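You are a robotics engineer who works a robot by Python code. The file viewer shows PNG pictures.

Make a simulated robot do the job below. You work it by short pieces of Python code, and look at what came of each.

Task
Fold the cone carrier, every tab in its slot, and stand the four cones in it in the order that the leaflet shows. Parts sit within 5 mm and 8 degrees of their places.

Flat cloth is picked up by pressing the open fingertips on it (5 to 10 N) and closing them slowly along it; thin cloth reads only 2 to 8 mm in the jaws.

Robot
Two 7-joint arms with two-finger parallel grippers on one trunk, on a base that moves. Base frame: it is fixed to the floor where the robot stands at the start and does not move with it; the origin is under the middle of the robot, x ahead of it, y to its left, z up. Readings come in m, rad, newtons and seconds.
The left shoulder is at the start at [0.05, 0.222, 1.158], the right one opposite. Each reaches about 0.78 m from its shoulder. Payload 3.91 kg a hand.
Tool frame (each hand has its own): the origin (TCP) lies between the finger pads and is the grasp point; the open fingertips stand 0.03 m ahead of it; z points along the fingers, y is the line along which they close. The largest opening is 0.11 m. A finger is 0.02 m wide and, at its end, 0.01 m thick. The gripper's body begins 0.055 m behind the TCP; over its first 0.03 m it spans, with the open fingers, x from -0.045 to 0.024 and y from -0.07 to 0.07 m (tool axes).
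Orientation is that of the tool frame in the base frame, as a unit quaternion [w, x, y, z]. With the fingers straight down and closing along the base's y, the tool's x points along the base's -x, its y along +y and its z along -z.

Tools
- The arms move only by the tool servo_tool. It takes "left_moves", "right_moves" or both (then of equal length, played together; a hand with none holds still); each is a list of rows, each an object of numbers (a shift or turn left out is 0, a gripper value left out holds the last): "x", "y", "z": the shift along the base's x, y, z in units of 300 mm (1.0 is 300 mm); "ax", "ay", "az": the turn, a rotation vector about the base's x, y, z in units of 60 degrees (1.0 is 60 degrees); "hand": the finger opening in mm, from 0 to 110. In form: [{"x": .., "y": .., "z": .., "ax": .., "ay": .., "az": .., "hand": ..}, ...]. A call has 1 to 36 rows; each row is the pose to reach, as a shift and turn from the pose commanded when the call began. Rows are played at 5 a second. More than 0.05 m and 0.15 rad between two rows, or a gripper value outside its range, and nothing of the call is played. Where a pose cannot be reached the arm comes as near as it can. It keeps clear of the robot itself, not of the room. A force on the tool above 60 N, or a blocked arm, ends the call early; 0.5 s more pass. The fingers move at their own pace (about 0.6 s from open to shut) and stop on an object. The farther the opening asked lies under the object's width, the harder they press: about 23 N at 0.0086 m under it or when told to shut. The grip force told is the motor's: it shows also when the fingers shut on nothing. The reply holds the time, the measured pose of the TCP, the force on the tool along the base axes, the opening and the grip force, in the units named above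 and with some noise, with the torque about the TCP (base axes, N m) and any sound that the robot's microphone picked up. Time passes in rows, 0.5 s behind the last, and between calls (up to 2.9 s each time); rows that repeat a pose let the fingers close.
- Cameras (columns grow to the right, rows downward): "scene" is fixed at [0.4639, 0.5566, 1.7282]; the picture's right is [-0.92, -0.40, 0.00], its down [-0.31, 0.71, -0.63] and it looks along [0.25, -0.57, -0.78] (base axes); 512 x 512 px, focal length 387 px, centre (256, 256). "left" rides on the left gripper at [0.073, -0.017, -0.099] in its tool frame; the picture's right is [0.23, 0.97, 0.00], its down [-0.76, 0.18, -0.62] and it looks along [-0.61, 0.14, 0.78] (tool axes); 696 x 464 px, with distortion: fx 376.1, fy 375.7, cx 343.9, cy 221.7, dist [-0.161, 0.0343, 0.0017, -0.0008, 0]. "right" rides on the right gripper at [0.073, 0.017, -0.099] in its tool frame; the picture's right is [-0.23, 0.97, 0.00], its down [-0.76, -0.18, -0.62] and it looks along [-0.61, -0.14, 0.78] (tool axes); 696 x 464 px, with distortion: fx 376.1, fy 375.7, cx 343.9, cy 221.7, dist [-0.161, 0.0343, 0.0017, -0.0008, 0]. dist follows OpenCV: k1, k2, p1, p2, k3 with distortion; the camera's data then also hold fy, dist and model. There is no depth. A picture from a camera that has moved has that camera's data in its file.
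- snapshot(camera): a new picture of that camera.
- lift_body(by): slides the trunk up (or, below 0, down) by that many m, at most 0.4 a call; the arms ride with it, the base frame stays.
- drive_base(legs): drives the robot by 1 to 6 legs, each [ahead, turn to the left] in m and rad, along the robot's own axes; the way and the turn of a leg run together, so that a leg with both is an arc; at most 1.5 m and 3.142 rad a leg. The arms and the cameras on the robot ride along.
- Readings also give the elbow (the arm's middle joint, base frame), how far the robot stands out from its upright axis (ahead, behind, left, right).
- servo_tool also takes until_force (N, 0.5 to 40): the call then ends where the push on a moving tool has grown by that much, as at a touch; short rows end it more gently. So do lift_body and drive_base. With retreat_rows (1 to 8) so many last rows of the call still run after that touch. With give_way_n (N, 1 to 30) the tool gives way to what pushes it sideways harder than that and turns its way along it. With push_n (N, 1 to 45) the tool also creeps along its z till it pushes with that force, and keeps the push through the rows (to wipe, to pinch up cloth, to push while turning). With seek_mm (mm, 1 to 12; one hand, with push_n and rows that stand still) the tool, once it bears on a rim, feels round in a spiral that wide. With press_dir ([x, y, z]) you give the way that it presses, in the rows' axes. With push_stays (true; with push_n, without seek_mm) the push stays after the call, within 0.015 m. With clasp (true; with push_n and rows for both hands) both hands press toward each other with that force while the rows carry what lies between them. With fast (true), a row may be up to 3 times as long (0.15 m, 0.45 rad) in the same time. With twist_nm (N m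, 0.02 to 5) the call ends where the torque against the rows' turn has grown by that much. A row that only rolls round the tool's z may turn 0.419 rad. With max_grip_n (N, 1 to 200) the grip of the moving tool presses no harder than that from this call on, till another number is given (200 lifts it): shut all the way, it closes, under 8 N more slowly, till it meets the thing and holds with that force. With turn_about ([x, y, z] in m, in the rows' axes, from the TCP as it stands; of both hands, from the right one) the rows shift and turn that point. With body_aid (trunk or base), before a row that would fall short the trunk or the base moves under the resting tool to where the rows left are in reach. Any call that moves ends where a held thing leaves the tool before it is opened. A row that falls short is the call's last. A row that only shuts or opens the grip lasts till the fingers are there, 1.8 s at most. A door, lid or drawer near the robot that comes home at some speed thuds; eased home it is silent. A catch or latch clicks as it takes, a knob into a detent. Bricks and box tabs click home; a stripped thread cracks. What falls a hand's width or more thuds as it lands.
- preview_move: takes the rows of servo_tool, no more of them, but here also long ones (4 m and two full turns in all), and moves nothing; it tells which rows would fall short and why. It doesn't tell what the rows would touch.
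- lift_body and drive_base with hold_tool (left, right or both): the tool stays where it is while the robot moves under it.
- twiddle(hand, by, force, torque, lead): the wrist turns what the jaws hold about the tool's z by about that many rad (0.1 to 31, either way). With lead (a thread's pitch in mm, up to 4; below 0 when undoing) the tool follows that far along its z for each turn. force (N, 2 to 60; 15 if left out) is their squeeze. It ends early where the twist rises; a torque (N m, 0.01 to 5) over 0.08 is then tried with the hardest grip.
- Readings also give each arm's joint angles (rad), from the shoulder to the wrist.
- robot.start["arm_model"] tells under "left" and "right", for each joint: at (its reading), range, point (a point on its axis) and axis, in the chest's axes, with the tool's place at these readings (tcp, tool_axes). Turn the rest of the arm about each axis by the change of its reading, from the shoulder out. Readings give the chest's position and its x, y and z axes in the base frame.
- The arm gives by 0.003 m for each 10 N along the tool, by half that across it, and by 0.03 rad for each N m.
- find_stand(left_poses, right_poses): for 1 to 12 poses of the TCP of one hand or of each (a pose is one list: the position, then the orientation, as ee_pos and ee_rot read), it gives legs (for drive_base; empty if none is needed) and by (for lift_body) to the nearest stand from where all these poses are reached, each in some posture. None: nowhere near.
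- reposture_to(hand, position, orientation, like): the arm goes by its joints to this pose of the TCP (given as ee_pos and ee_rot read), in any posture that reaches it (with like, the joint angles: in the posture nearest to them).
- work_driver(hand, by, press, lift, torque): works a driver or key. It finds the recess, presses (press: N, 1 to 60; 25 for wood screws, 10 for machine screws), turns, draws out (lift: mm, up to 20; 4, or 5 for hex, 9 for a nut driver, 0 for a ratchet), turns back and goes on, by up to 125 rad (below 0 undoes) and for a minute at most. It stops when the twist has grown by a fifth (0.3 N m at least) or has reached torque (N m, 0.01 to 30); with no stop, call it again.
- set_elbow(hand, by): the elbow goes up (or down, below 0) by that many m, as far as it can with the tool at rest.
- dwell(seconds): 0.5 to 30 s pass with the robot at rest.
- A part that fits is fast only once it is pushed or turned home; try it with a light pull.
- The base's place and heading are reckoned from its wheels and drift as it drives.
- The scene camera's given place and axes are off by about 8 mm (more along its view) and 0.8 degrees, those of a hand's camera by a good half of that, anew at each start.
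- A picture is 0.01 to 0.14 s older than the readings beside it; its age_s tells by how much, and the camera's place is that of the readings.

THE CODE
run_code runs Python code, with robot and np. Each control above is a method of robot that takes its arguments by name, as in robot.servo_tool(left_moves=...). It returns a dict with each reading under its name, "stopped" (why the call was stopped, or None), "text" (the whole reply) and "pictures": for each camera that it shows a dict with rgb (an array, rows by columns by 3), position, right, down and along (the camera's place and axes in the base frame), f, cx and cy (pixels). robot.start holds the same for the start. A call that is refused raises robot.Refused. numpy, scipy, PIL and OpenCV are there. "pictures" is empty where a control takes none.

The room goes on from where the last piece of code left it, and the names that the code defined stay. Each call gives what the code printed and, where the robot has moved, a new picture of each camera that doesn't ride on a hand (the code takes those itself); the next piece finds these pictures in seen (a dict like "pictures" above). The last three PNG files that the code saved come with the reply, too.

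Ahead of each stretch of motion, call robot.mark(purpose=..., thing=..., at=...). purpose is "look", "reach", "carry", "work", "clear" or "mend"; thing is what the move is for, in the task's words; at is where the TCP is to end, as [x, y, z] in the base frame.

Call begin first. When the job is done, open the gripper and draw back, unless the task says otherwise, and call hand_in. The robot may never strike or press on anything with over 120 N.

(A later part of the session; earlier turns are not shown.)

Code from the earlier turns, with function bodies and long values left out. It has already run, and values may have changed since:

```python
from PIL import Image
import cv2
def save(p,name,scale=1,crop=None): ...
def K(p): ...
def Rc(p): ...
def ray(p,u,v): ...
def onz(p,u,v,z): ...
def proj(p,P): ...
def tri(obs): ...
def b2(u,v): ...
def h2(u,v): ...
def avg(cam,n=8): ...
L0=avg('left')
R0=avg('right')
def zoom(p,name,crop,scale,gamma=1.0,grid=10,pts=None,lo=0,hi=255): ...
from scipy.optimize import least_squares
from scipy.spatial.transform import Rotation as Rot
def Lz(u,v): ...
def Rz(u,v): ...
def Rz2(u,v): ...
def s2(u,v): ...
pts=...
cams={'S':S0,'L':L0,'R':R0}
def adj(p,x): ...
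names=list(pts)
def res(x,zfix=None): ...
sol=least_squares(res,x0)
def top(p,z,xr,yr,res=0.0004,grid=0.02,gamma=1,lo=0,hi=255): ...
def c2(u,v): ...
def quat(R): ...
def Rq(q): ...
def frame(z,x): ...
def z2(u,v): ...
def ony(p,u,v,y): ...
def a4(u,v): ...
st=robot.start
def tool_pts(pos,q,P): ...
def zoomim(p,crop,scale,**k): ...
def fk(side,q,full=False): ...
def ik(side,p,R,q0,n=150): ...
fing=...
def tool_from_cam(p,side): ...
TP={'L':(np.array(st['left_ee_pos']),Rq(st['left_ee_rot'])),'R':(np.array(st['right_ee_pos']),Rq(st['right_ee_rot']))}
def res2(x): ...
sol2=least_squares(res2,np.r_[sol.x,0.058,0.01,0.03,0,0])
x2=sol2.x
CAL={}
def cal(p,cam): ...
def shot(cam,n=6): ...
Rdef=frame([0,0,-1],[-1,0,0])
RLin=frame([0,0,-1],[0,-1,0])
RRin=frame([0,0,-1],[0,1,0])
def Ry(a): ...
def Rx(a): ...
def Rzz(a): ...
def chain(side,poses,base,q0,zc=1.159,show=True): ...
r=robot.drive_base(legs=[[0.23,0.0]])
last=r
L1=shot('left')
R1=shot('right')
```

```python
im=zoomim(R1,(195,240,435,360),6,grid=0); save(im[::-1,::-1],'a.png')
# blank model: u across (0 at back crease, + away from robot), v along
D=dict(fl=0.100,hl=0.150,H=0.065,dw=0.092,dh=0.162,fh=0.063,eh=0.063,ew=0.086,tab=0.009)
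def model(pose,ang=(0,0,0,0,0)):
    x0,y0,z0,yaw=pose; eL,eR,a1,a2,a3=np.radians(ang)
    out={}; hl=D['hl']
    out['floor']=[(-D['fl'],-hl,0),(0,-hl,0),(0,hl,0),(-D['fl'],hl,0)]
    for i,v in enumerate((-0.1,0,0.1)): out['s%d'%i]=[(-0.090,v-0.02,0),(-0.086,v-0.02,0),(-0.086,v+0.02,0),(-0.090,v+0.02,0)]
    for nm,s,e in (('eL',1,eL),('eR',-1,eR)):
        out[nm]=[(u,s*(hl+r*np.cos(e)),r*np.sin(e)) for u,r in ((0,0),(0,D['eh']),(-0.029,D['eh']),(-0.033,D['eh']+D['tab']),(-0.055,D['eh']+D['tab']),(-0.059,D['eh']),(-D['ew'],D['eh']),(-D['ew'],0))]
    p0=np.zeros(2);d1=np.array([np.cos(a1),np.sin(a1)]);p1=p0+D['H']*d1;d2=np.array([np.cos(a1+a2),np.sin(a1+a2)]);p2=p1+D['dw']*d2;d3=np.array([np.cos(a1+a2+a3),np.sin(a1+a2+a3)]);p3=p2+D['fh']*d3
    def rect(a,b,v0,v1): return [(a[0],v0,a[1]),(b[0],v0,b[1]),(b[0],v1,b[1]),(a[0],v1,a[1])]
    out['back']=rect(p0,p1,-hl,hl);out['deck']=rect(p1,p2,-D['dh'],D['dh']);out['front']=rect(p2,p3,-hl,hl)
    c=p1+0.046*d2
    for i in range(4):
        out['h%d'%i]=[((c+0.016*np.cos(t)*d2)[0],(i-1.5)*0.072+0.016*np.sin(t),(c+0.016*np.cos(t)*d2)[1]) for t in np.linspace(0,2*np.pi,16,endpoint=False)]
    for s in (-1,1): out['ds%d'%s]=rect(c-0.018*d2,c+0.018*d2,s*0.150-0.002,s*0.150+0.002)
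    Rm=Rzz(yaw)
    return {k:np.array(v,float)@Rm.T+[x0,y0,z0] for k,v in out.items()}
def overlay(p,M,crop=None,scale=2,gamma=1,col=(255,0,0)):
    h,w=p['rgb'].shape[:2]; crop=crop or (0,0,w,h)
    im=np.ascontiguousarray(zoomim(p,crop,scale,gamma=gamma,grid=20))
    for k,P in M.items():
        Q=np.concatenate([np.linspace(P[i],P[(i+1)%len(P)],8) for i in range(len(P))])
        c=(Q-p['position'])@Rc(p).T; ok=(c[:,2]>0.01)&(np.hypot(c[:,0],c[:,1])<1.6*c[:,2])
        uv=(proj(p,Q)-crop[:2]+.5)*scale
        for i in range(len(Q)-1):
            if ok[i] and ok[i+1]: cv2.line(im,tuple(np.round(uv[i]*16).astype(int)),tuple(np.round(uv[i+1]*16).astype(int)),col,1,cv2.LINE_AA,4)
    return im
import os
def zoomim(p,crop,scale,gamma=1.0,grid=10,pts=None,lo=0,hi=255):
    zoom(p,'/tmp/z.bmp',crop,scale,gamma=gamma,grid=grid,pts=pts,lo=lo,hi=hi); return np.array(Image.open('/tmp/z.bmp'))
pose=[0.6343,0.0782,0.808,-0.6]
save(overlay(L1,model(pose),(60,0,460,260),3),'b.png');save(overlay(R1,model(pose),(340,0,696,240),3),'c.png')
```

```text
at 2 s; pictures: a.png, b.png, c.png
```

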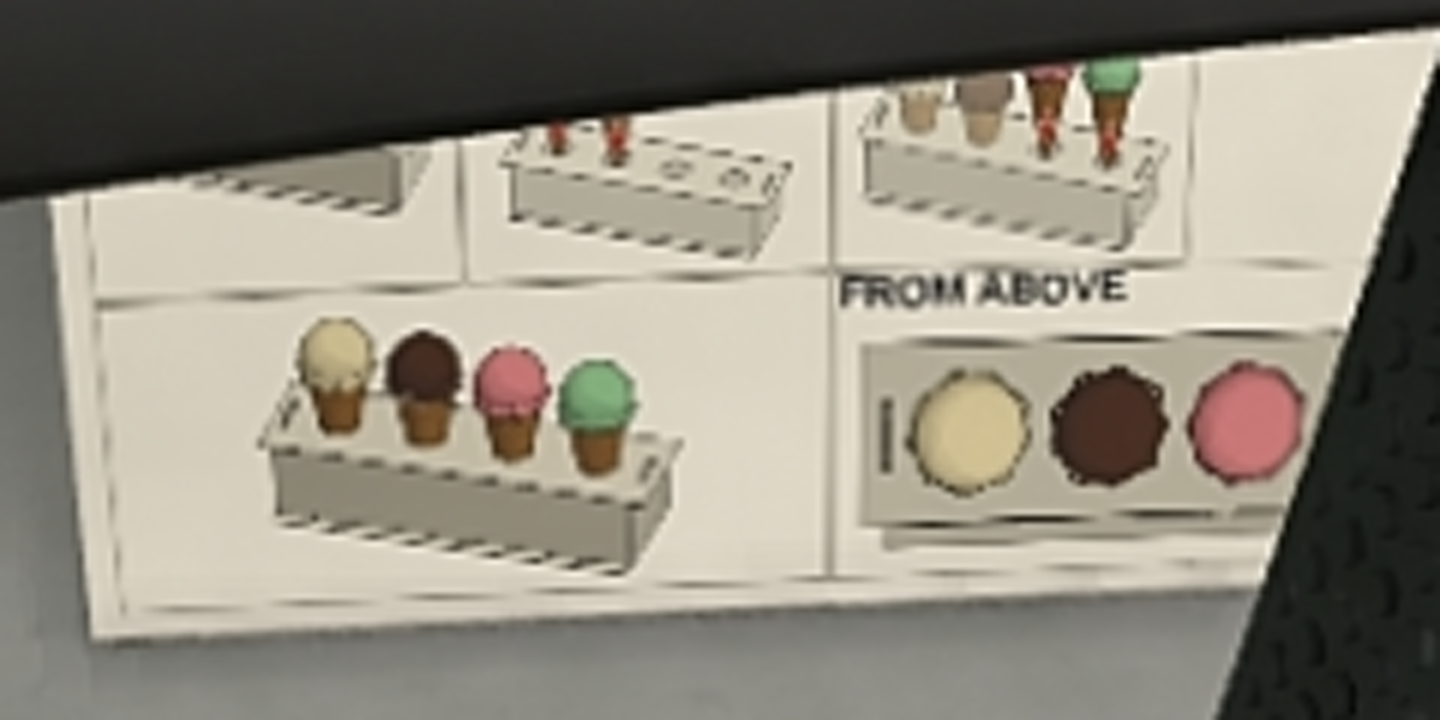

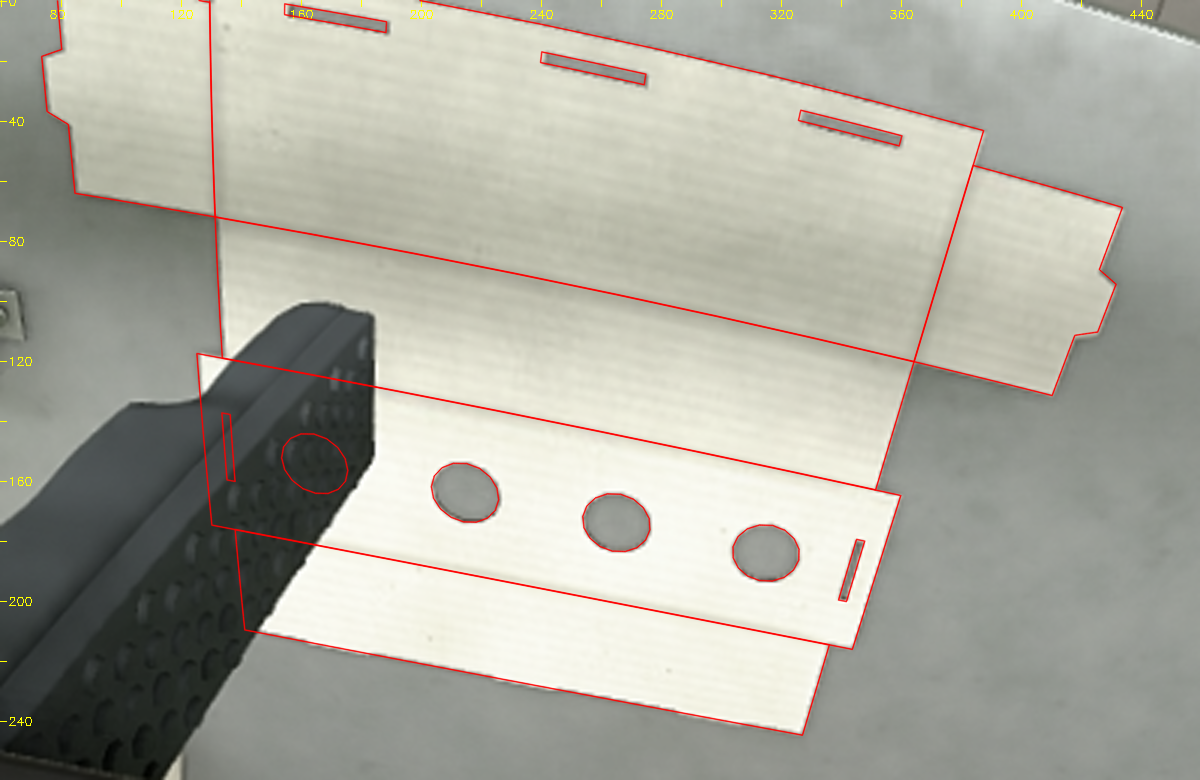

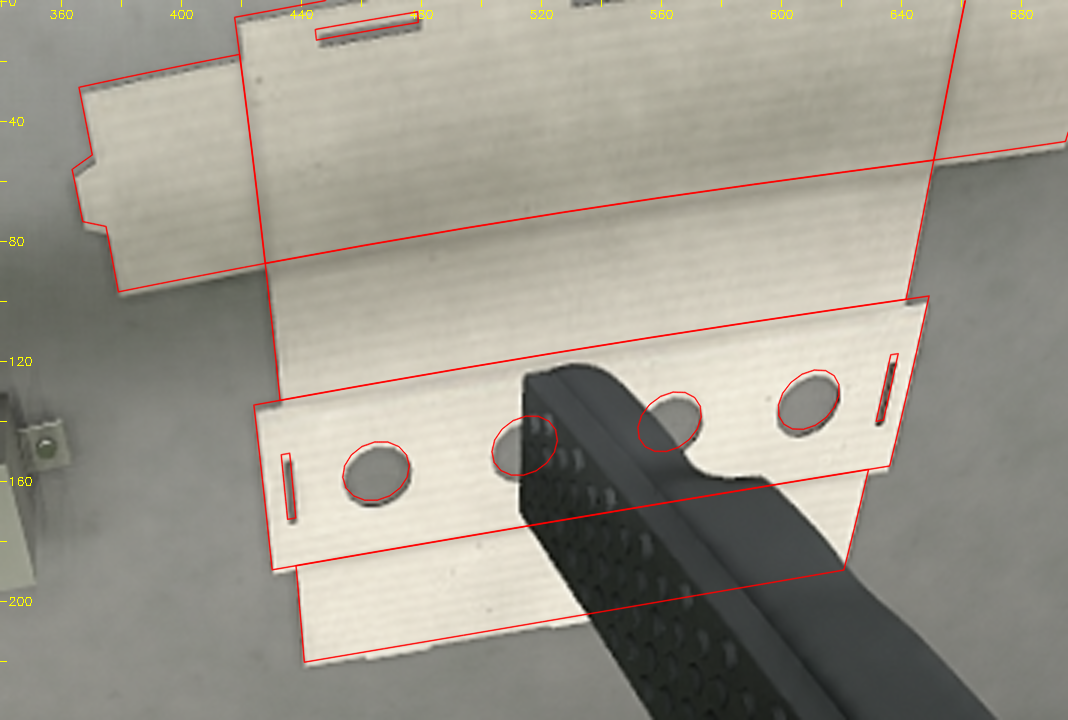

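```python
from scipy.spatial.transform import Slerp
cmd={s:[np.array(last[s+'_ee_pos']),Rdef.copy(),110.] for s in ('left','right')}
def meas(s,r=None):
    r=r or last; return np.array(r[s+'_ee_pos']),Rq(r[s+'_ee_rot'])
def dense(side,wps,blend):
    P=[cmd[side][0]]+[np.array(w[0],float) for w in wps]; Rs=[cmd[side][1]]+[w[1] for w in wps]
    H=[cmd[side][2]]
    for w in wps: H.append(H[-1] if len(w)<3 or w[2] is None else w[2])
    m=60; t=np.linspace(0,len(wps),m*len(wps)+1); k=np.arange(len(P))
    PP=np.array([np.interp(t,k,np.array(P)[:,i]) for i in range(3)]).T; HH=np.interp(t,k,H)
    Q=Slerp(k,Rot.from_matrix(np.array(Rs)))(t); RV=(Q*Rot.from_matrix(cmd[side][1]).inv()).as_rotvec()
    X=np.c_[PP,RV,HH]
    w=int(m*blend)
    if w>0 and len(wps)>1:
        Xp=np.vstack([2*X[0]-X[w:0:-1],X,2*X[-1]-X[-2:-w-2:-1]]); ker=np.ones(2*w+1)/(2*w+1)
        X=np.array([np.convolve(Xp[:,i],ker,'valid') for i in range(7)]).T
    return X
def mkrows(left=None,right=None,v=0.035,w=0.13,blend=0.3,ease=True,n=None,hold=0):
    Xs={s:dense(s,wp,blend) for s,wp in (('left',left),('right',right)) if wp}
    N=max(len(X) for X in Xs.values())
    for s,X in Xs.items():
        if len(X)!=N: Xs[s]=np.array([np.interp(np.linspace(0,1,N),np.linspace(0,1,len(X)),X[:,i]) for i in range(7)]).T
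    c=np.max([np.maximum(np.linalg.norm(np.diff(X[:,:3],axis=0),axis=1)/v,np.linalg.norm(np.diff(X[:,3:6],axis=0),axis=1)/w) for X in Xs.values()],0)+1e-6
    s_=np.r_[0,np.cumsum(c)]; tot=s_[-1]
    if n is None: n=max(1,int(np.ceil(tot))+(2 if ease and tot>2 else 0))
    wts=np.ones(n)
    if ease and n>=5: wts[0]=wts[-1]=0.35; wts[1]=wts[-2]=0.75
    ss=np.cumsum(wts)/wts.sum()*tot; rows={}
    for s,X in Xs.items():
        Y=np.array([np.interp(ss,s_,X[:,i]) for i in range(7)]).T
        Y=np.vstack([Y]+[Y[-1:]]*hold)
        rr=[]
        for y in Y:
            d=(y[:3]-cmd[s][0])/0.3; a=y[3:6]/(np.pi/3)
            row=dict(x=float(d[0]),y=float(d[1]),z=float(d[2]),ax=float(a[0]),ay=float(a[1]),az=float(a[2]))
            if np.ptp(X[:,6])>1e-6: row['hand']=float(np.clip(y[6],0,110))
            rr.append(row)
        rows[s+'_moves']=rr
    return rows
def brief(r):
    keep=('t:','ee_pos','ee_rot','force','moment','gap','joint','chest position')
    skip=('elbow','trunk travel','robot x','stands out','chest axes')
    print('stopped:',r['stopped']); print('\n'.join(l for l in r['text'].split('\n') if not any(k in l for k in skip)))
def play(rows,quiet=False,**kw):
    global last
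    r=robot.servo_tool(**rows,**kw); last=r
    for s in ('left','right'):
        rr=rows.get(s+'_moves')
        if not rr: continue
        hs=[q['hand'] for q in rr if 'hand' in q]
        if hs: cmd[s][2]=hs[-1]
        if r['stopped'] or any(k in kw for k in ('push_n','give_way_n')):
            cmd[s][0],cmd[s][1]=meas(s)
        else:
            q=rr[-1]; cmd[s][0]=cmd[s][0]+0.3*np.array([q.get(k,0) for k in 'xyz'])
            cmd[s][1]=Rot.from_rotvec(np.pi/3*np.array([q.get(k,0) for k in ('ax','ay','az')])).as_matrix()@cmd[s][1]
    if not quiet: brief(r)
    for s in ('left','right'):
        p,R=meas(s); print(s,'meas-cmd mm',np.round(1000*(p-cmd[s][0]),1),'deg',np.round(np.degrees(Rot.from_matrix(R@cmd[s][1].T).as_rotvec()),1))
    return r
def B(u,v,z,ps=None):
    ps=ps or pose; return Rzz(ps[3])@np.array([u,v,0.])+[ps[0],ps[1],ps[2]+z]
Y=Rzz(pose[3])
rows=mkrows(left=[(B(-0.043,0.193,0.13),Y@RLin,102),(B(-0.043,0.193,0.06),Y@RLin,102)],right=[(B(-0.05,-0.105,0.13),Y@RRin,50),(B(-0.05,-0.105,0.06),Y@RRin,50)])
print(len(rows['left_moves'])); print(robot.preview_move(**rows)['text'])
```

```text
16
every row is in reach
at 2 s; pictures: scene
```

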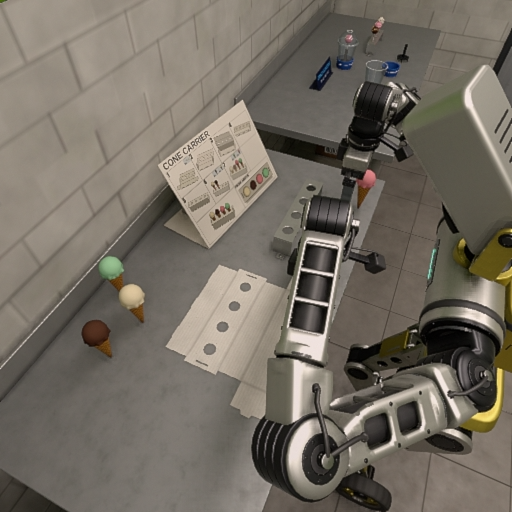

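```python
robot.mark(purpose='reach',thing='left end flap of the cone carrier',at=list(map(float,B(-0.043,0.193,0.03))))
play(rows)
L2=shot('left');R2=shot('right')
save(overlay(L2,model(pose),None,1.8),'a.png');save(overlay(R2,model(pose),None,1.8),'b.png')
```

```text
stopped: None
t: 5.7
left_ee_pos: [0.5928, 0.2713, 0.8681]
left_ee_rot: [0.0, -0.703, 0.711, 0.001]
left_contact_force: [0.3, -0.6, 0.4]
left_moment: [0.01, 0.01, 0.01]
left_finger_gap: 0.1024
left_gripper_force: 0.1
left_joint angles: [1.518, 1.14, -1.859, 2.065, -1.756, 1.288, -0.628]
right_ee_pos: [0.582, -0.0253, 0.8697]
right_ee_rot: [0.001, 0.71, 0.704, 0.0]
right_contact_force: [-0.1, 0.4, 0.1]
right_moment: [-0.01, 0.05, -0.01]
right_finger_gap: 0.0497
right_gripper_force: 0.0
right_joint angles: [1.566, 0.326, -1.895, 1.894, -1.686, 1.265, 0.026]
left joints allow a turn about the tool's z of: [2.269, -3.665]
right joints allow a turn about the tool's z of: [2.967, -2.967]
chest position: [0.2275, -0.0002, 1.1565]
left meas-cmd mm [-0.5 -0.3  0.1] deg [ 0.1  0.1 -0. ]
right meas-cmd mm [-1.2  1.   1.7] deg [-0.1 -0.1  0.1]
at 6 s; pictures: scene, a.png, b.png
```

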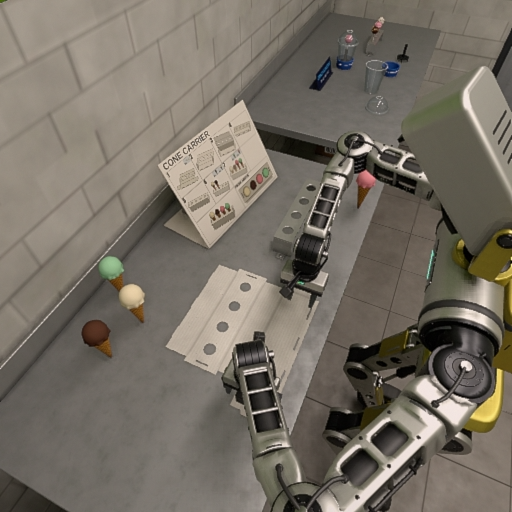

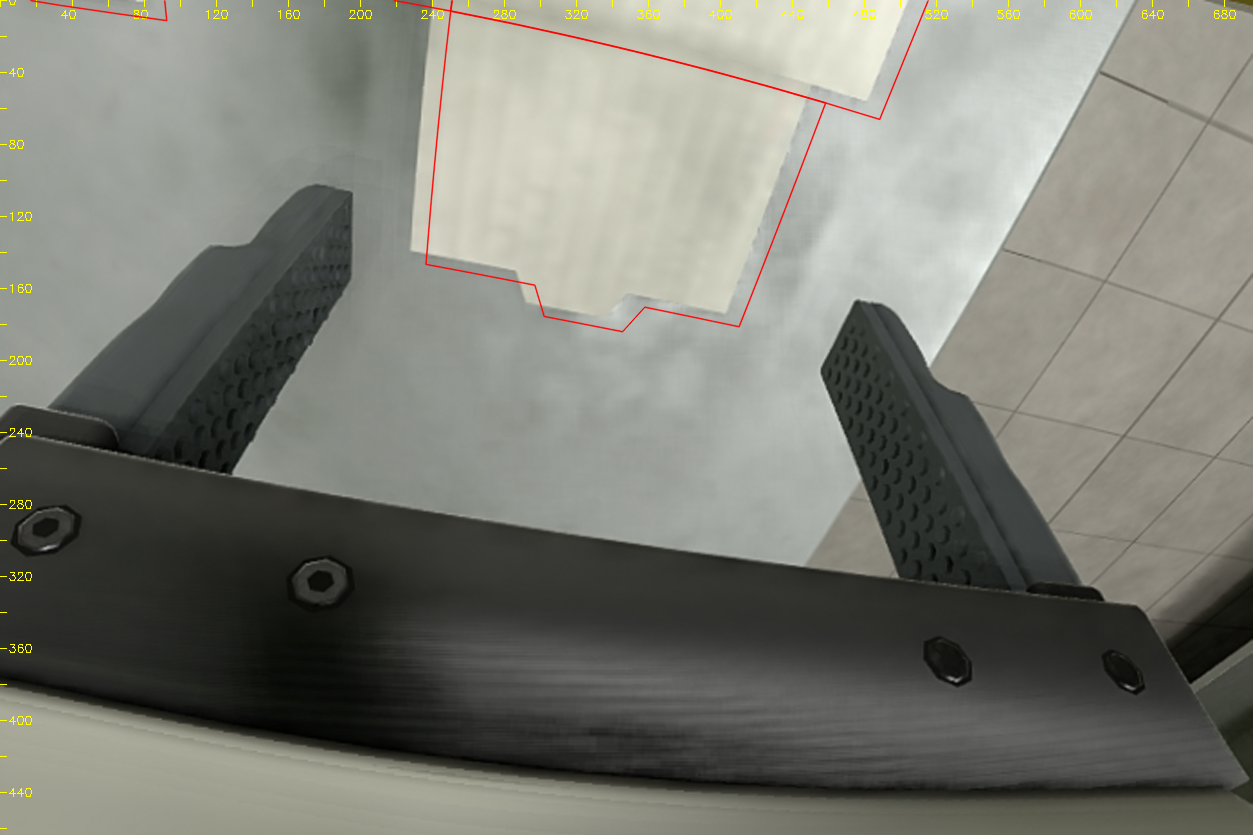

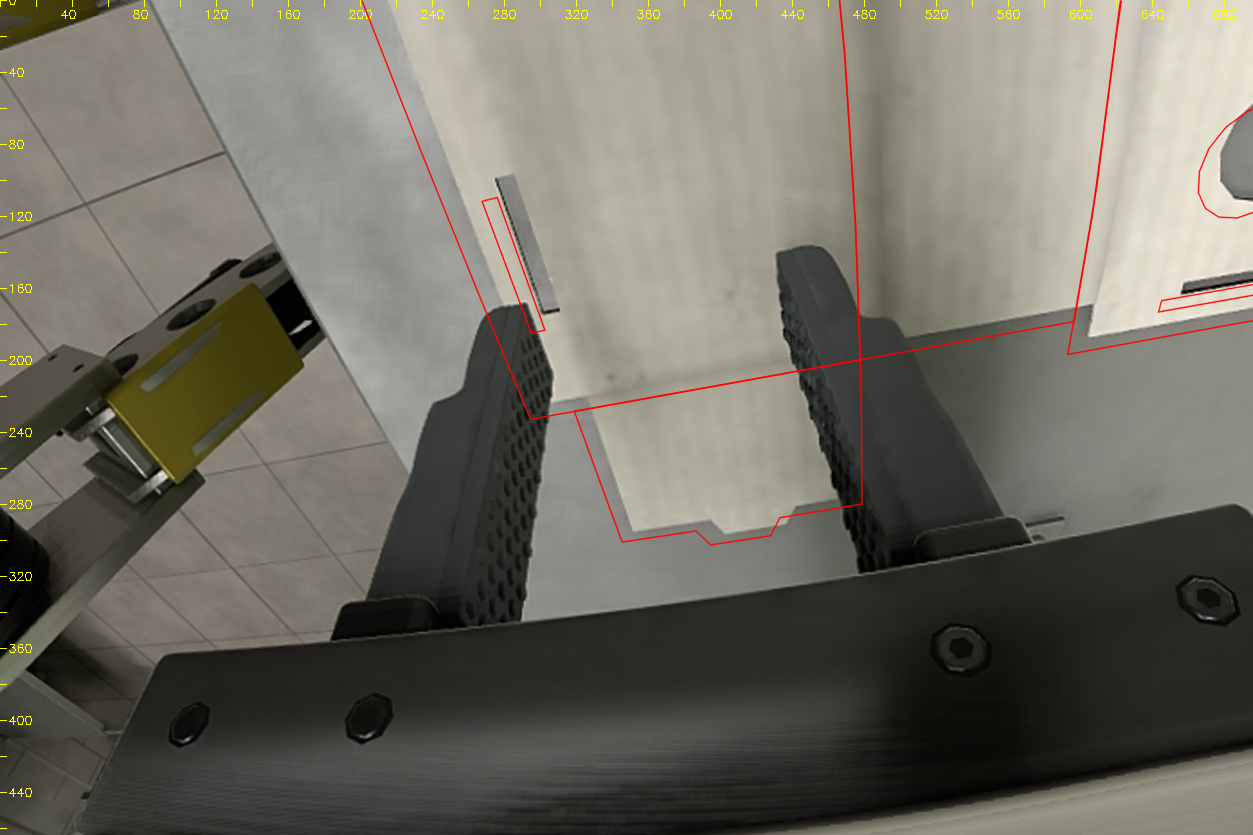

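```python
from scipy.ndimage import map_coordinates, gaussian_filter
def e18(u,v): return (u/1.8-.5,v/1.8-.5)
def refine_corner(p,uv,win=5):
    g=cv2.cvtColor(np.asarray(p['rgb'],np.float32),cv2.COLOR_RGB2GRAY)
    c=cv2.cornerSubPix(g,np.float32([[uv]]),(win,win),(-1,-1),(3,50,0.01))[0,0]
    return tuple(c) if np.hypot(*(c-uv))<1.5 else uv
def l3(u,v): return (60+u/3-.5,v/3-.5)
def r3(u,v): return (340+u/3-.5,v/3-.5)
obs2={
'L2':{'eLf':e18(410,251),'eLn':e18(727,313),'flL':e18(867,101)},
'R2':{'eRn':e18(632,531),'tRn':e18(1088,336),'s1':e18(528,245)},
'L1':{'eLf':l3(1052,395),'eLn':l3(1122,208),'flL':l3(983,131),'eRf':l3(76,193),'tRn':l3(199,355),'tLn':l3(901,496),'tLf':l3(853,648),'fL':l3(802,733),'h2':l3(466,492),'h3':l3(617,522),'h4':l3(766,553),'s2':l3(594,69),'s3':l3(851,128)},
'R1':{'eRn':r3(81,93),'eRf':r3(119,296),'flR':r3(238,23),'tRn':r3(255,409),'tRf':r3(274,573),'tLn':r3(929,304),'tLf':r3(889,470),'fR':r3(306,666),'h1':r3(378,477),'h4':r3(808,407),'s1':r3(370,32)},
}
PIC={'L0':(L0,'left'),'R0':(R0,'right'),'L1':(L1['raw'],'left'),'R1':(R1['raw'],'right'),'L2':(L2['raw'],'left'),'R2':(R2['raw'],'right')}
for k in obs2:
    for n in obs2[k]:
        if n[0] not in 'hs': obs2[k][n]=refine_corner(PIC[k][0],obs2[k][n],4)
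obs2['L0']={n:v['L'] for n,v in pts.items() if 'L' in v and n not in('corner','cL','cR')}
obs2['R0']={n:v['R'] for n,v in pts.items() if 'R' in v and n not in('corner','cL','cR')}
def feat(d):
    fl,hl,H,dw,dh,fh,eh,ew,pit,ef=d
    return {'h1':(H+dw/2,-1.5*pit),'h2':(H+dw/2,-.5*pit),'h3':(H+dw/2,.5*pit),'h4':(H+dw/2,1.5*pit),'s1':(-0.088,-hl*2/3),'s2':(-0.088,0),'s3':(-0.088,hl*2/3),
     'flR':(-fl,-hl),'flL':(-fl,hl),'eRn':(-ew,-hl-eh),'eRf':(ef,-hl-eh),'eLn':(-ew,hl+eh),'eLf':(ef,hl+eh),'tRn':(H,-dh),'tRf':(H+dw,-dh),'tLn':(H,dh),'tLf':(H+dw,dh),'fR':(H+dw+fh,-hl),'fL':(H+dw+fh,hl),'tsR':(H+dw/2,-hl),'tsL':(H+dw/2,hl)}
d0=np.array([0.1,0.15,0.065,0.092,0.162,0.063,0.063,0.086,0.072,0])
def calx(p,d):
    Rcam=Rc(p); return adj(p,np.r_[Rcam.T@d[:3],Rcam.T@d[3:]])
# camera-in-tool nominal from start pictures
def tool_of(p,cam):
    Rct=RCT[cam]; Rt=Rc(p).T@Rct; return p['position']-Rt@PCT[cam],Rt
RCT={'left':Rc(L0)@Rdef,'right':Rc(R0)@Rdef}; PCT={'left':np.array([0.0732,-0.0171,-0.099]),'right':np.array([0.0732,0.0171,-0.099])}
def res3(x):
    cl={'left':x[:6],'right':x[6:12]}; ps=x[12:16]; ps0=[ps[0]+x[16],ps[1]+x[17],ps[2],ps[3]+x[18]]; F=feat(x[19:29]); r=[]
    for i,(k,(p,cam)) in enumerate(PIC.items()):
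        e=x[32+6*i:38+6*i]; q=adj(calx(p,cl[cam]),e); r+=list(e[:3]/0.0005)+list(e[3:]/0.001)
        for n,uv in obs2[k].items(): r+=list((proj(q,B(*F[n],0,ps0 if k[1]=='0' else ps))[0]-uv)/(0.5 if k[1]!='2' else 0.8))
    for k,cam in (('L','left'),('R','right')):
        p=cams[k]; t,Rt=tool_of(p,cam)
        for (sx,sy),uv in fing[k].items(): r+=list((proj(calx(p,cl[cam]),t+Rt@np.array([sx*x[30],sy*x[29],x[31]]))[0]-uv)/0.7)
    for c in cl.values(): r+=list(c[:3]/0.004)+list(c[3:]/0.008)
    r+=[x[16]/0.005,x[17]/0.005,x[18]/0.4,(x[30]-0.01)/0.001,(x[31]-0.03)/0.002]+list((x[19:29]-d0)/0.003)
    return np.array(r)
s3=least_squares(res3,np.r_[CAL['left'],CAL['right'],pose,0,0,0,d0,0.059,0.01,0.03,np.zeros(36)]); x3=s3.x
sd=np.sqrt(np.diag(np.linalg.inv(s3.jac.T@s3.jac)))
print(s3.cost,len(s3.fun)-len(x3)); print(x3[:12].reshape(2,6),CAL); print('pose',x3[12:19],sd[12:19]); print('dims',x3[19:29],'fing',x3[29:32])
```

```text
Traceback (most recent call last):
  File "code16", line 44, in <module>
    s3=least_squares(res3,np.r_[CAL['left'],CAL['right'],pose,0,0,0,d0,0.059,0.01,0.03,np.zeros(36)]); x3=s3.x
  File "code16", line 37, in res3
    for n,uv in obs2[k].items(): r+=list((proj(q,B(*F[n],0,ps0 if k[1]=='0' else ps))[0]-uv)/(0.5 if k[1]!='2' else 0.8))
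                                                 ~^^^^^^^^^^^^^^^^^^^^^^^^^^^^^^^^^^
  File "code14", line 63, in B
    ps=ps or pose; return Rzz(ps[3])@np.array([u,v,0.])+[ps[0],ps[1],ps[2]+z]
       ^^^^^^^^^^
ValueError: The truth value of an array with more than one element is ambiguous. Use a.any() or a.all()
at 6 s; pictures: none, as the robot has not moved
```

```python
def B(u,v,z,ps=None):
    ps=pose if ps is None else ps; return Rzz(ps[3])@np.array([u,v,0.])+[ps[0],ps[1],ps[2]+z]
s3=least_squares(res3,np.r_[CAL['left'],CAL['right'],pose,0,0,0,d0,0.059,0.01,0.03,np.zeros(36)]); x3=s3.x
sd=np.sqrt(np.diag(np.linalg.inv(s3.jac.T@s3.jac)))
print(s3.cost,len(s3.fun)-len(x3)); print(x3[:12].reshape(2,6),CAL); print('pose',x3[12:19],sd[12:19]); print('dims',x3[19:29],'fing',x3[29:32])
for k in ('L2','R2'):
    p,cam=PIC[k]; q=calx(p,x3[:6] if cam=='left' else x3[6:12]); t,Rt=tool_of(p,cam)
    print(k,t)
    for uv in ({'L2':[(352,191),(351,277),(857,301),(821,371)],'R2':[(527,303),(553,377),(776,253),(779,326)]}[k]):
        o,r_=ray(q,*e18(*uv)); o=Rt.T@(o-t); r_=Rt.T@r_; print('  finger corner',o+r_*(x3[31]-o[2])/r_[2])
```

```text
19.925965978847017 123
[[ 0.002   0.0036  0.0086  0.0043  0.0085  0.0005]
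 [-0.0064 -0.0027  0.0057  0.0006 -0.0099 -0.0017]] {'scene': array([ 0.0044, -0.0019, -0.003 ,  0.0145,  0.0068, -0.0029]), 'left': array([0.0041, 0.0046, 0.0032, 0.0065, 0.0066, 0.0009]), 'right': array([-0.006 , -0.0036, -0.0005, -0.0029, -0.0126, -0.0012])}
pose [ 0.6393  0.079   0.8032 -0.6532 -0.0017 -0.0014 -0.0595] [0.0004 0.0004 0.0019 0.0872 0.0009 0.0008 0.0963]
dims [ 0.0996  0.1496  0.0656  0.0911  0.1617  0.0632  0.0633  0.0856  0.0718 -0.0001] fing [0.0556 0.0096 0.0273]
L2 [0.5939 0.2715 0.8671]
  finger corner [ 0.0096 -0.0518  0.0273]
  finger corner [-0.0094 -0.0517  0.0273]
  finger corner [0.0093 0.0522 0.0273]
  finger corner [-0.0096  0.0521  0.0273]
R2 [ 0.5809 -0.0251  0.8688]
  finger corner [ 0.0095 -0.0253  0.0273]
  finger corner [-0.0099 -0.0256  0.0273]
  finger corner [0.0094 0.0257 0.0273]
  finger corner [-0.0078  0.0246  0.0273]
at 6 s; pictures: none, as the robot has not moved
```

```python
CAL['left']=x3[:6].copy();CAL['right']=x3[6:12].copy(); pose=list(x3[12:16]); Y=Rzz(pose[3]); D.update(H=0.0656,dw=0.0912,eh=0.0633,ew=0.0856)
TIP=0.0273
offs={'left':np.array([0.0003,0.0,-0.0005]),'right':np.array([-0.0018,0.001,0.0012])}   # measured minus commanded in free air
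for s in offs: cmd[s][0]=cmd[s][0]+offs[s]
robot.mark(purpose='reach',thing='left end flap of the cone carrier',at=list(map(float,B(-0.043,0.195,TIP-0.002))))
play(mkrows(left=[(B(-0.0428,0.195,TIP+0.002),Y@RLin,98)],right=[(B(-0.05,-0.105,TIP+0.004),Y@RRin)],v=0.015),quiet=True)
robot.mark(purpose='work',thing='floor panel of the cone carrier (hold down)',at=list(map(float,B(-0.05,-0.105,TIP))))
play({'right_moves':[{}]*4},push_n=10,push_stays=True)
```

```text
left meas-cmd mm [ 0.5 -0.9 -0. ] deg [0.2 0.2 0.2]
right meas-cmd mm [ 1.  -0.8  0.7] deg [-0.1 -0.1  0.2]
stopped: None
t: 8.6
left_ee_pos: [0.5989, 0.2738, 0.8332]
left_ee_rot: [0.0, -0.703, 0.711, 0.001]
left_contact_force: [-0.1, 0.3, -0.5]
left_mean force: [0.13, 0.03, -0.06]
left_moment: [0.0, 0.01, -0.04]
left_finger_gap: 0.0986
left_gripper_force: 0.0
left_joint angles: [1.438, 1.1, -1.883, 1.991, -1.813, 1.211, -0.637]
right_ee_pos: [0.5902, -0.0255, 0.8315]
right_ee_rot: [0.001, 0.71, 0.704, 0.0]
right_contact_force: [-1.0, -1.9, 10.7]
right_mean force: [-0.62, -1.56, 8.64]
right_still pressing with: 10
right_moment: [-0.04, 0.1, 0.0]
right_finger_gap: 0.0499
right_gripper_force: 0.2
right_joint angles: [1.492, 0.307, -1.939, 1.815, -1.749, 1.213, -0.007]
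right joints allow a turn about the tool's z of: [3.491, -2.967]
chest position: [0.227, -0.0003, 1.1565]
left meas-cmd mm [ 0.2 -0.7  0.7] deg [0.1 0.1 0. ]
right meas-cmd mm [0. 0. 0.] deg [0. 0. 0.]
at 9 s; pictures: scene
```

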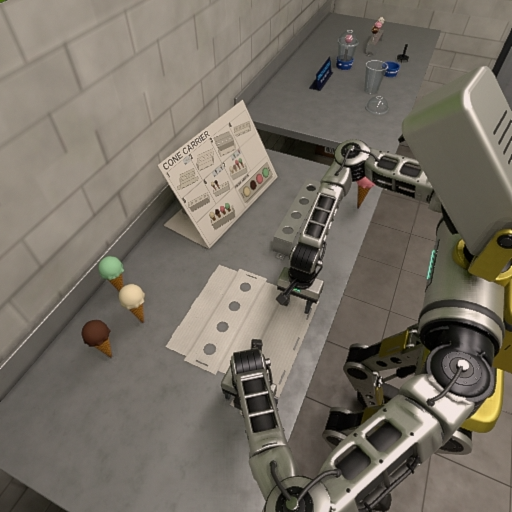

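```python
robot.mark(purpose='reach',thing='left end flap of the cone carrier',at=list(map(float,B(-0.043,0.195,TIP-0.002))))
play({'left_moves':[{}]*2},push_n=3)
L3=shot('left',3)
save(overlay(L3,model(pose),(120,40,560,300),3),'a.png')
```

```text
stopped: None
t: 9.2
left_ee_pos: [0.5979, 0.2743, 0.8315]
left_ee_rot: [0.0, -0.704, 0.71, 0.002]
left_contact_force: [0.7, -0.4, 0.3]
left_mean force: [0.39, 0.08, -0.07]
left_moment: [0.0, 0.02, 0.0]
left_finger_gap: 0.0986
left_gripper_force: 0.0
left_joint angles: [1.435, 1.1, -1.885, 1.99, -1.817, 1.206, -0.635]
right_ee_pos: [0.5902, -0.0255, 0.8315]
right_ee_rot: [0.001, 0.71, 0.704, 0.0]
right_contact_force: [-0.8, -2.1, 9.7]
right_mean force: [-0.74, -2.05, 9.71]
right_still pressing with: 10
right_moment: [-0.05, 0.12, -0.02]
right_finger_gap: 0.0499
right_gripper_force: 0.3
right_joint angles: [1.492, 0.307, -1.939, 1.815, -1.749, 1.213, -0.007]
left joints allow a turn about the tool's z of: [2.269, -3.665]
chest position: [0.2271, -0.0003, 1.1565]
left meas-cmd mm [0. 0. 0.] deg [0. 0. 0.]
right meas-cmd mm [0. 0. 0.] deg [0. 0. 0.]
at 9 s; pictures: scene, a.png
```

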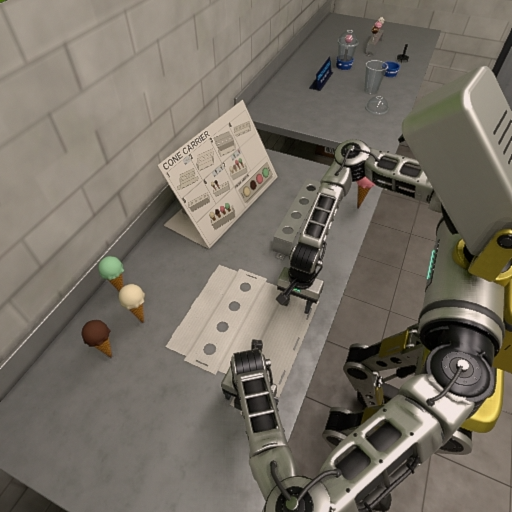

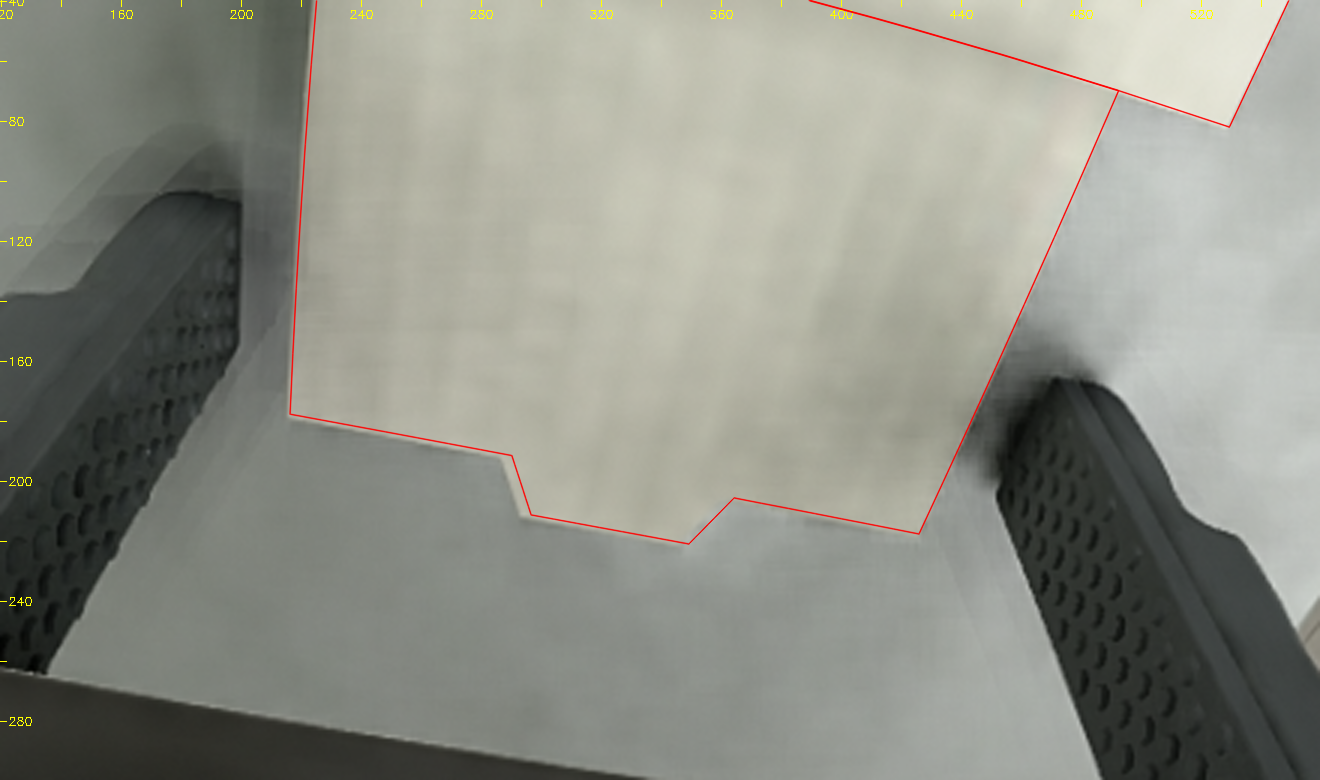

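```python
play({'left_moves':[{}]*4},push_n=3)
if last['left_contact_force'][2]>1.5:
    play({'left_moves':[{'hand':0}]},max_grip_n=6)
    L3=shot('left',3)
    save(overlay(L3,model(pose),(120,40,560,300),3),'a.png')
```

```text
stopped: None
t: 10.2
left_ee_pos: [0.5987, 0.2755, 0.8302]
left_ee_rot: [0.0, -0.704, 0.71, 0.001]
left_contact_force: [-0.8, 1.7, 4.0]
left_mean force: [-0.17, 0.73, 2.52]
left_moment: [-0.03, -0.01, 0.01]
left_finger_gap: 0.0985
left_gripper_force: 0.1
left_joint angles: [1.431, 1.098, -1.885, 1.984, -1.82, 1.203, -0.637]
right_ee_pos: [0.5902, -0.0255, 0.8315]
right_ee_rot: [0.001, 0.71, 0.704, 0.0]
right_contact_force: [-0.2, -2.5, 9.1]
right_mean force: [-0.35, -1.87, 9.38]
right_still pressing with: 10
right_moment: [-0.04, 0.11, -0.01]
right_finger_gap: 0.0499
right_gripper_force: 0.6
right_joint angles: [1.492, 0.307, -1.939, 1.815, -1.749, 1.213, -0.007]
left joints allow a turn about the tool's z of: [2.269, -3.665]
chest position: [0.2276, -0.0001, 1.1557]
left meas-cmd mm [0. 0. 0.] deg [0. 0. 0.]
right meas-cmd mm [0. 0. 0.] deg [0. 0. 0.]
stopped: None
t: 11.6
left_ee_pos: [0.5986, 0.275, 0.8302]
left_ee_rot: [0.0, -0.703, 0.711, 0.0]
left_contact_force: [0.6, -0.8, 3.4]
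left_mean force: [0.2, 0.32, 4.37]
left_moment: [-0.01, 0.11, 0.03]
left_finger_gap: 0.0856
left_gripper_force: 5.0
left_joint angles: [1.431, 1.1, -1.885, 1.986, -1.819, 1.199, -0.639]
right_ee_pos: [0.5902, -0.0255, 0.8315]
right_ee_rot: [0.0, 0.71, 0.704, 0.001]
right_contact_force: [-0.1, -0.8, 8.5]
right_mean force: [-0.51, -1.79, 9.09]
right_still pressing with: 10
right_moment: [-0.02, 0.11, -0.04]
right_finger_gap: 0.0499
right_gripper_force: 0.4
right_joint angles: [1.492, 0.307, -1.939, 1.815, -1.749, 1.213, -0.007]
left joints allow a turn about the tool's z of: [2.269, -3.665]
chest position: [0.2277, -0.0002, 1.1556]
left meas-cmd mm [-0.1 -0.5  0. ] deg [-0.1 -0.1 -0.2]
right meas-cmd mm [0. 0. 0.] deg [ 0.2 -0.   0. ]
at 12 s; pictures: scene, a.png
```

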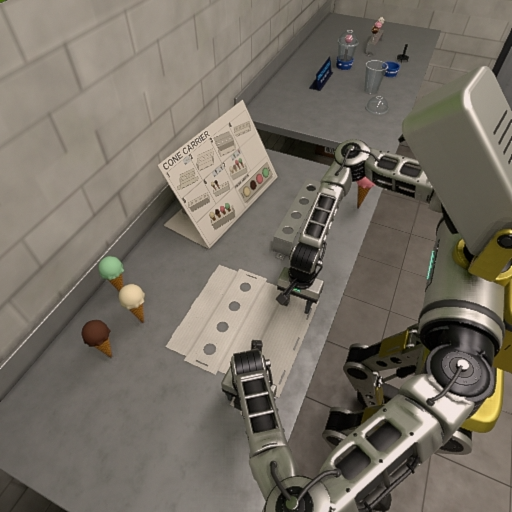

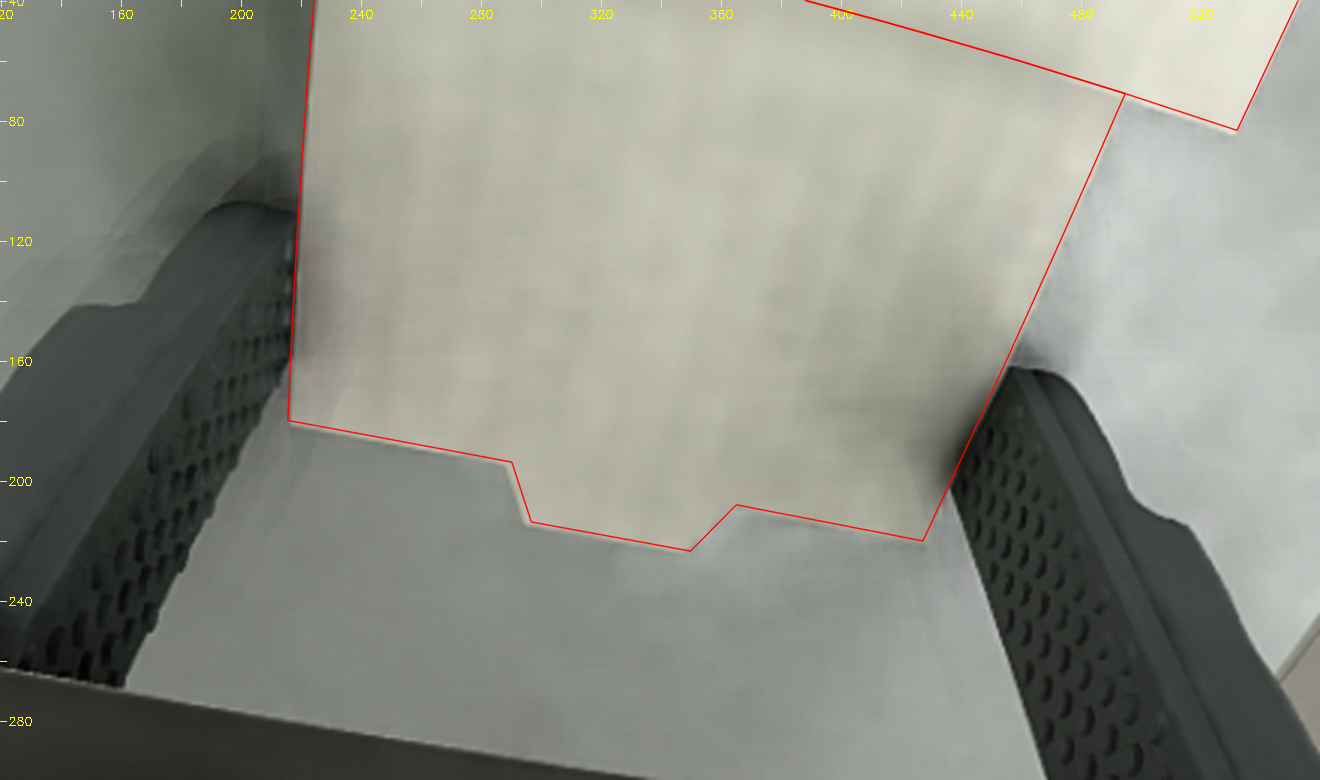

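```python
TIP=0.0285
p_g,R_g=meas('left'); p_g=np.array([0.5986,0.2750,0.8302]); R_g=cmd['left'][1]
cmd['left'][0]=p_g-[0,0,0.0012]
axL=Y@np.array([1.,0,0]); hL=B(-0.0428,0.1496,0); hL[2]=p_g[2]-TIP+0.001
def rot(ax,deg): return Rot.from_rotvec(np.array(ax)*np.radians(deg)).as_matrix()
def flap_pose(h,ax,piv0,p0,R0_,th,ph):
    # the point piv0 (on pad and flap) rides the flap's arc; the hand is turned by ph
    piv=h+rot(ax,th)@(piv0-h); return piv+rot(ax,ph)@(p0-piv0), rot(ax,ph)@R0_
pivL=p_g+Y@np.array([0,0.009,-TIP+0.001])
robot.mark(purpose='work',thing='left end flap of the cone carrier (fold up)',at=list(map(float,flap_pose(hL,axL,pivL,p_g,R_g,80,25)[0])))
wp=[flap_pose(hL,axL,pivL,p_g,R_g,t,t) for t in (5,10,15,20,25)]
play(mkrows(left=wp,v=0.008,w=0.07,blend=0))
L4=shot('left',3)
save(overlay(L4,model(pose,(25,0,0,0,0)),(120,0,560,300),3),'a.png')
```

```text
stopped: None
t: 13.7
left_ee_pos: [0.5985, 0.2594, 0.8455]
left_ee_rot: [0.156, -0.687, 0.693, 0.15]
left_contact_force: [-1.0, 0.0, -1.6]
left_moment: [-0.01, -0.02, -0.16]
left_finger_gap: 0.0856
left_gripper_force: 5.2
left_joint angles: [1.475, 0.81, -1.948, 1.997, -1.972, 1.609, -0.307]
right_ee_pos: [0.5894, -0.0256, 0.8317]
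right_ee_rot: [0.0, 0.71, 0.705, 0.001]
right_contact_force: [-0.8, -0.2, 9.0]
right_still pressing with: 10
right_moment: [-0.01, 0.12, -0.04]
right_finger_gap: 0.0499
right_gripper_force: 0.5
right_joint angles: [1.492, 0.307, -1.937, 1.815, -1.747, 1.211, -0.007]
left joints allow a turn about the tool's z of: [2.793, -3.491]
chest position: [0.2279, 0.0001, 1.1556]
left meas-cmd mm [ 0.1  0.3 -1.5] deg [-0.1 -0.4 -0.1]
right meas-cmd mm [-0.8 -0.1  0.2] deg [ 0.2 -0.   0.1]
at 14 s; pictures: scene, a.png
```

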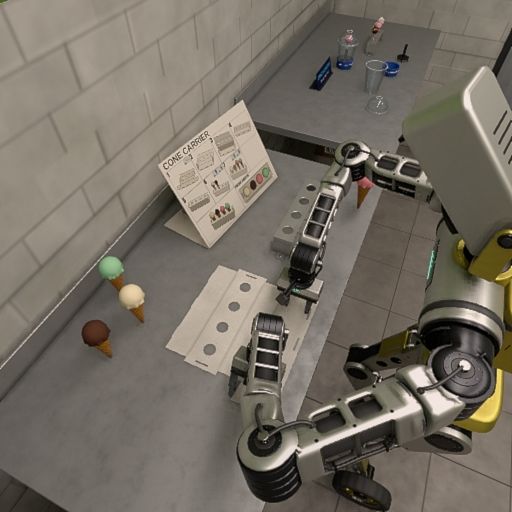

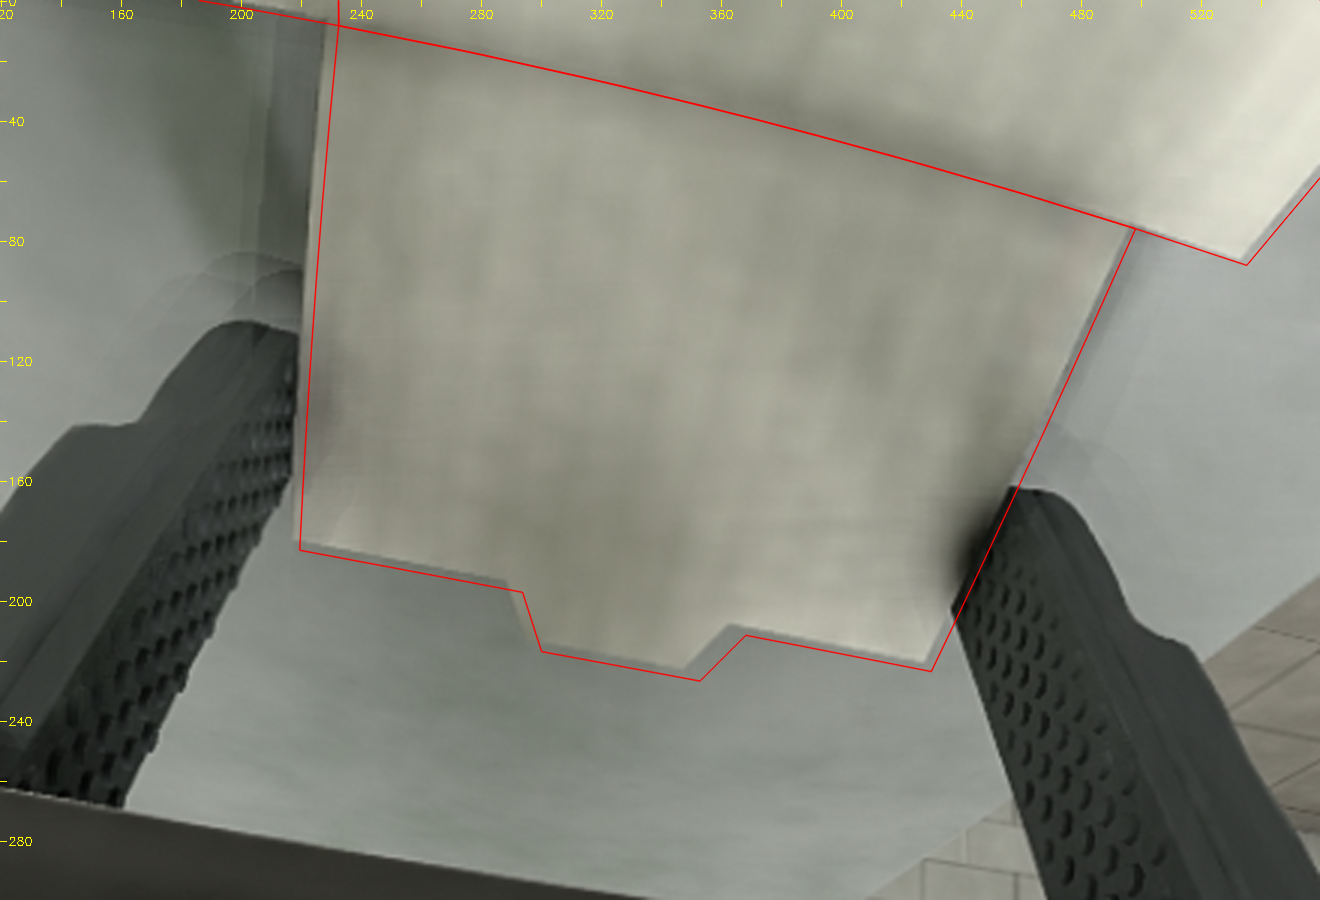

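```python
cmd['left'][0]=cmd['left'][0]-[0,0,0.0007]
wp=[flap_pose(hL,axL,pivL,p_g,R_g,t,25+(t-25)*8/60) for t in (35,45,55,65,75,85)]
play(mkrows(left=wp,v=0.008,w=0.07,blend=0.2,hold=2))
L5=shot('left',3)
save(overlay(L5,model(pose,(85,0,0,0,0)),(120,0,620,330),2.5),'a.png')
```

```text
stopped: None
t: 16.2
left_ee_pos: [0.5988, 0.2122, 0.8739]
left_ee_rot: [0.202, -0.674, 0.683, 0.198]
left_contact_force: [0.3, 1.9, -1.6]
left_mean force: [-0.17, 0.71, -1.58]
left_moment: [-0.01, 0.0, -0.02]
left_finger_gap: 0.0856
left_gripper_force: 4.7
left_joint angles: [1.552, 0.571, -1.988, 1.95, -1.845, 1.749, -0.155]
right_ee_pos: [0.5897, -0.0256, 0.8317]
right_ee_rot: [0.0, 0.71, 0.704, 0.001]
right_contact_force: [0.7, -2.7, 11.4]
right_mean force: [-1.52, -0.48, 8.54]
right_still pressing with: 10
right_moment: [-0.06, 0.19, -0.02]
right_finger_gap: 0.0499
right_gripper_force: 0.5
right_joint angles: [1.484, 0.304, -1.943, 1.808, -1.756, 1.208, -0.007]
left joints allow a turn about the tool's z of: [2.793, -3.142]
chest position: [0.2274, 0.0003, 1.16]
left meas-cmd mm [ 0.9  0.9 -1.7] deg [-0.2 -0.1 -0.3]
right meas-cmd mm [-0.5 -0.1  0.2] deg [ 0.2 -0.   0. ]
at 16 s; pictures: scene, a.png
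```

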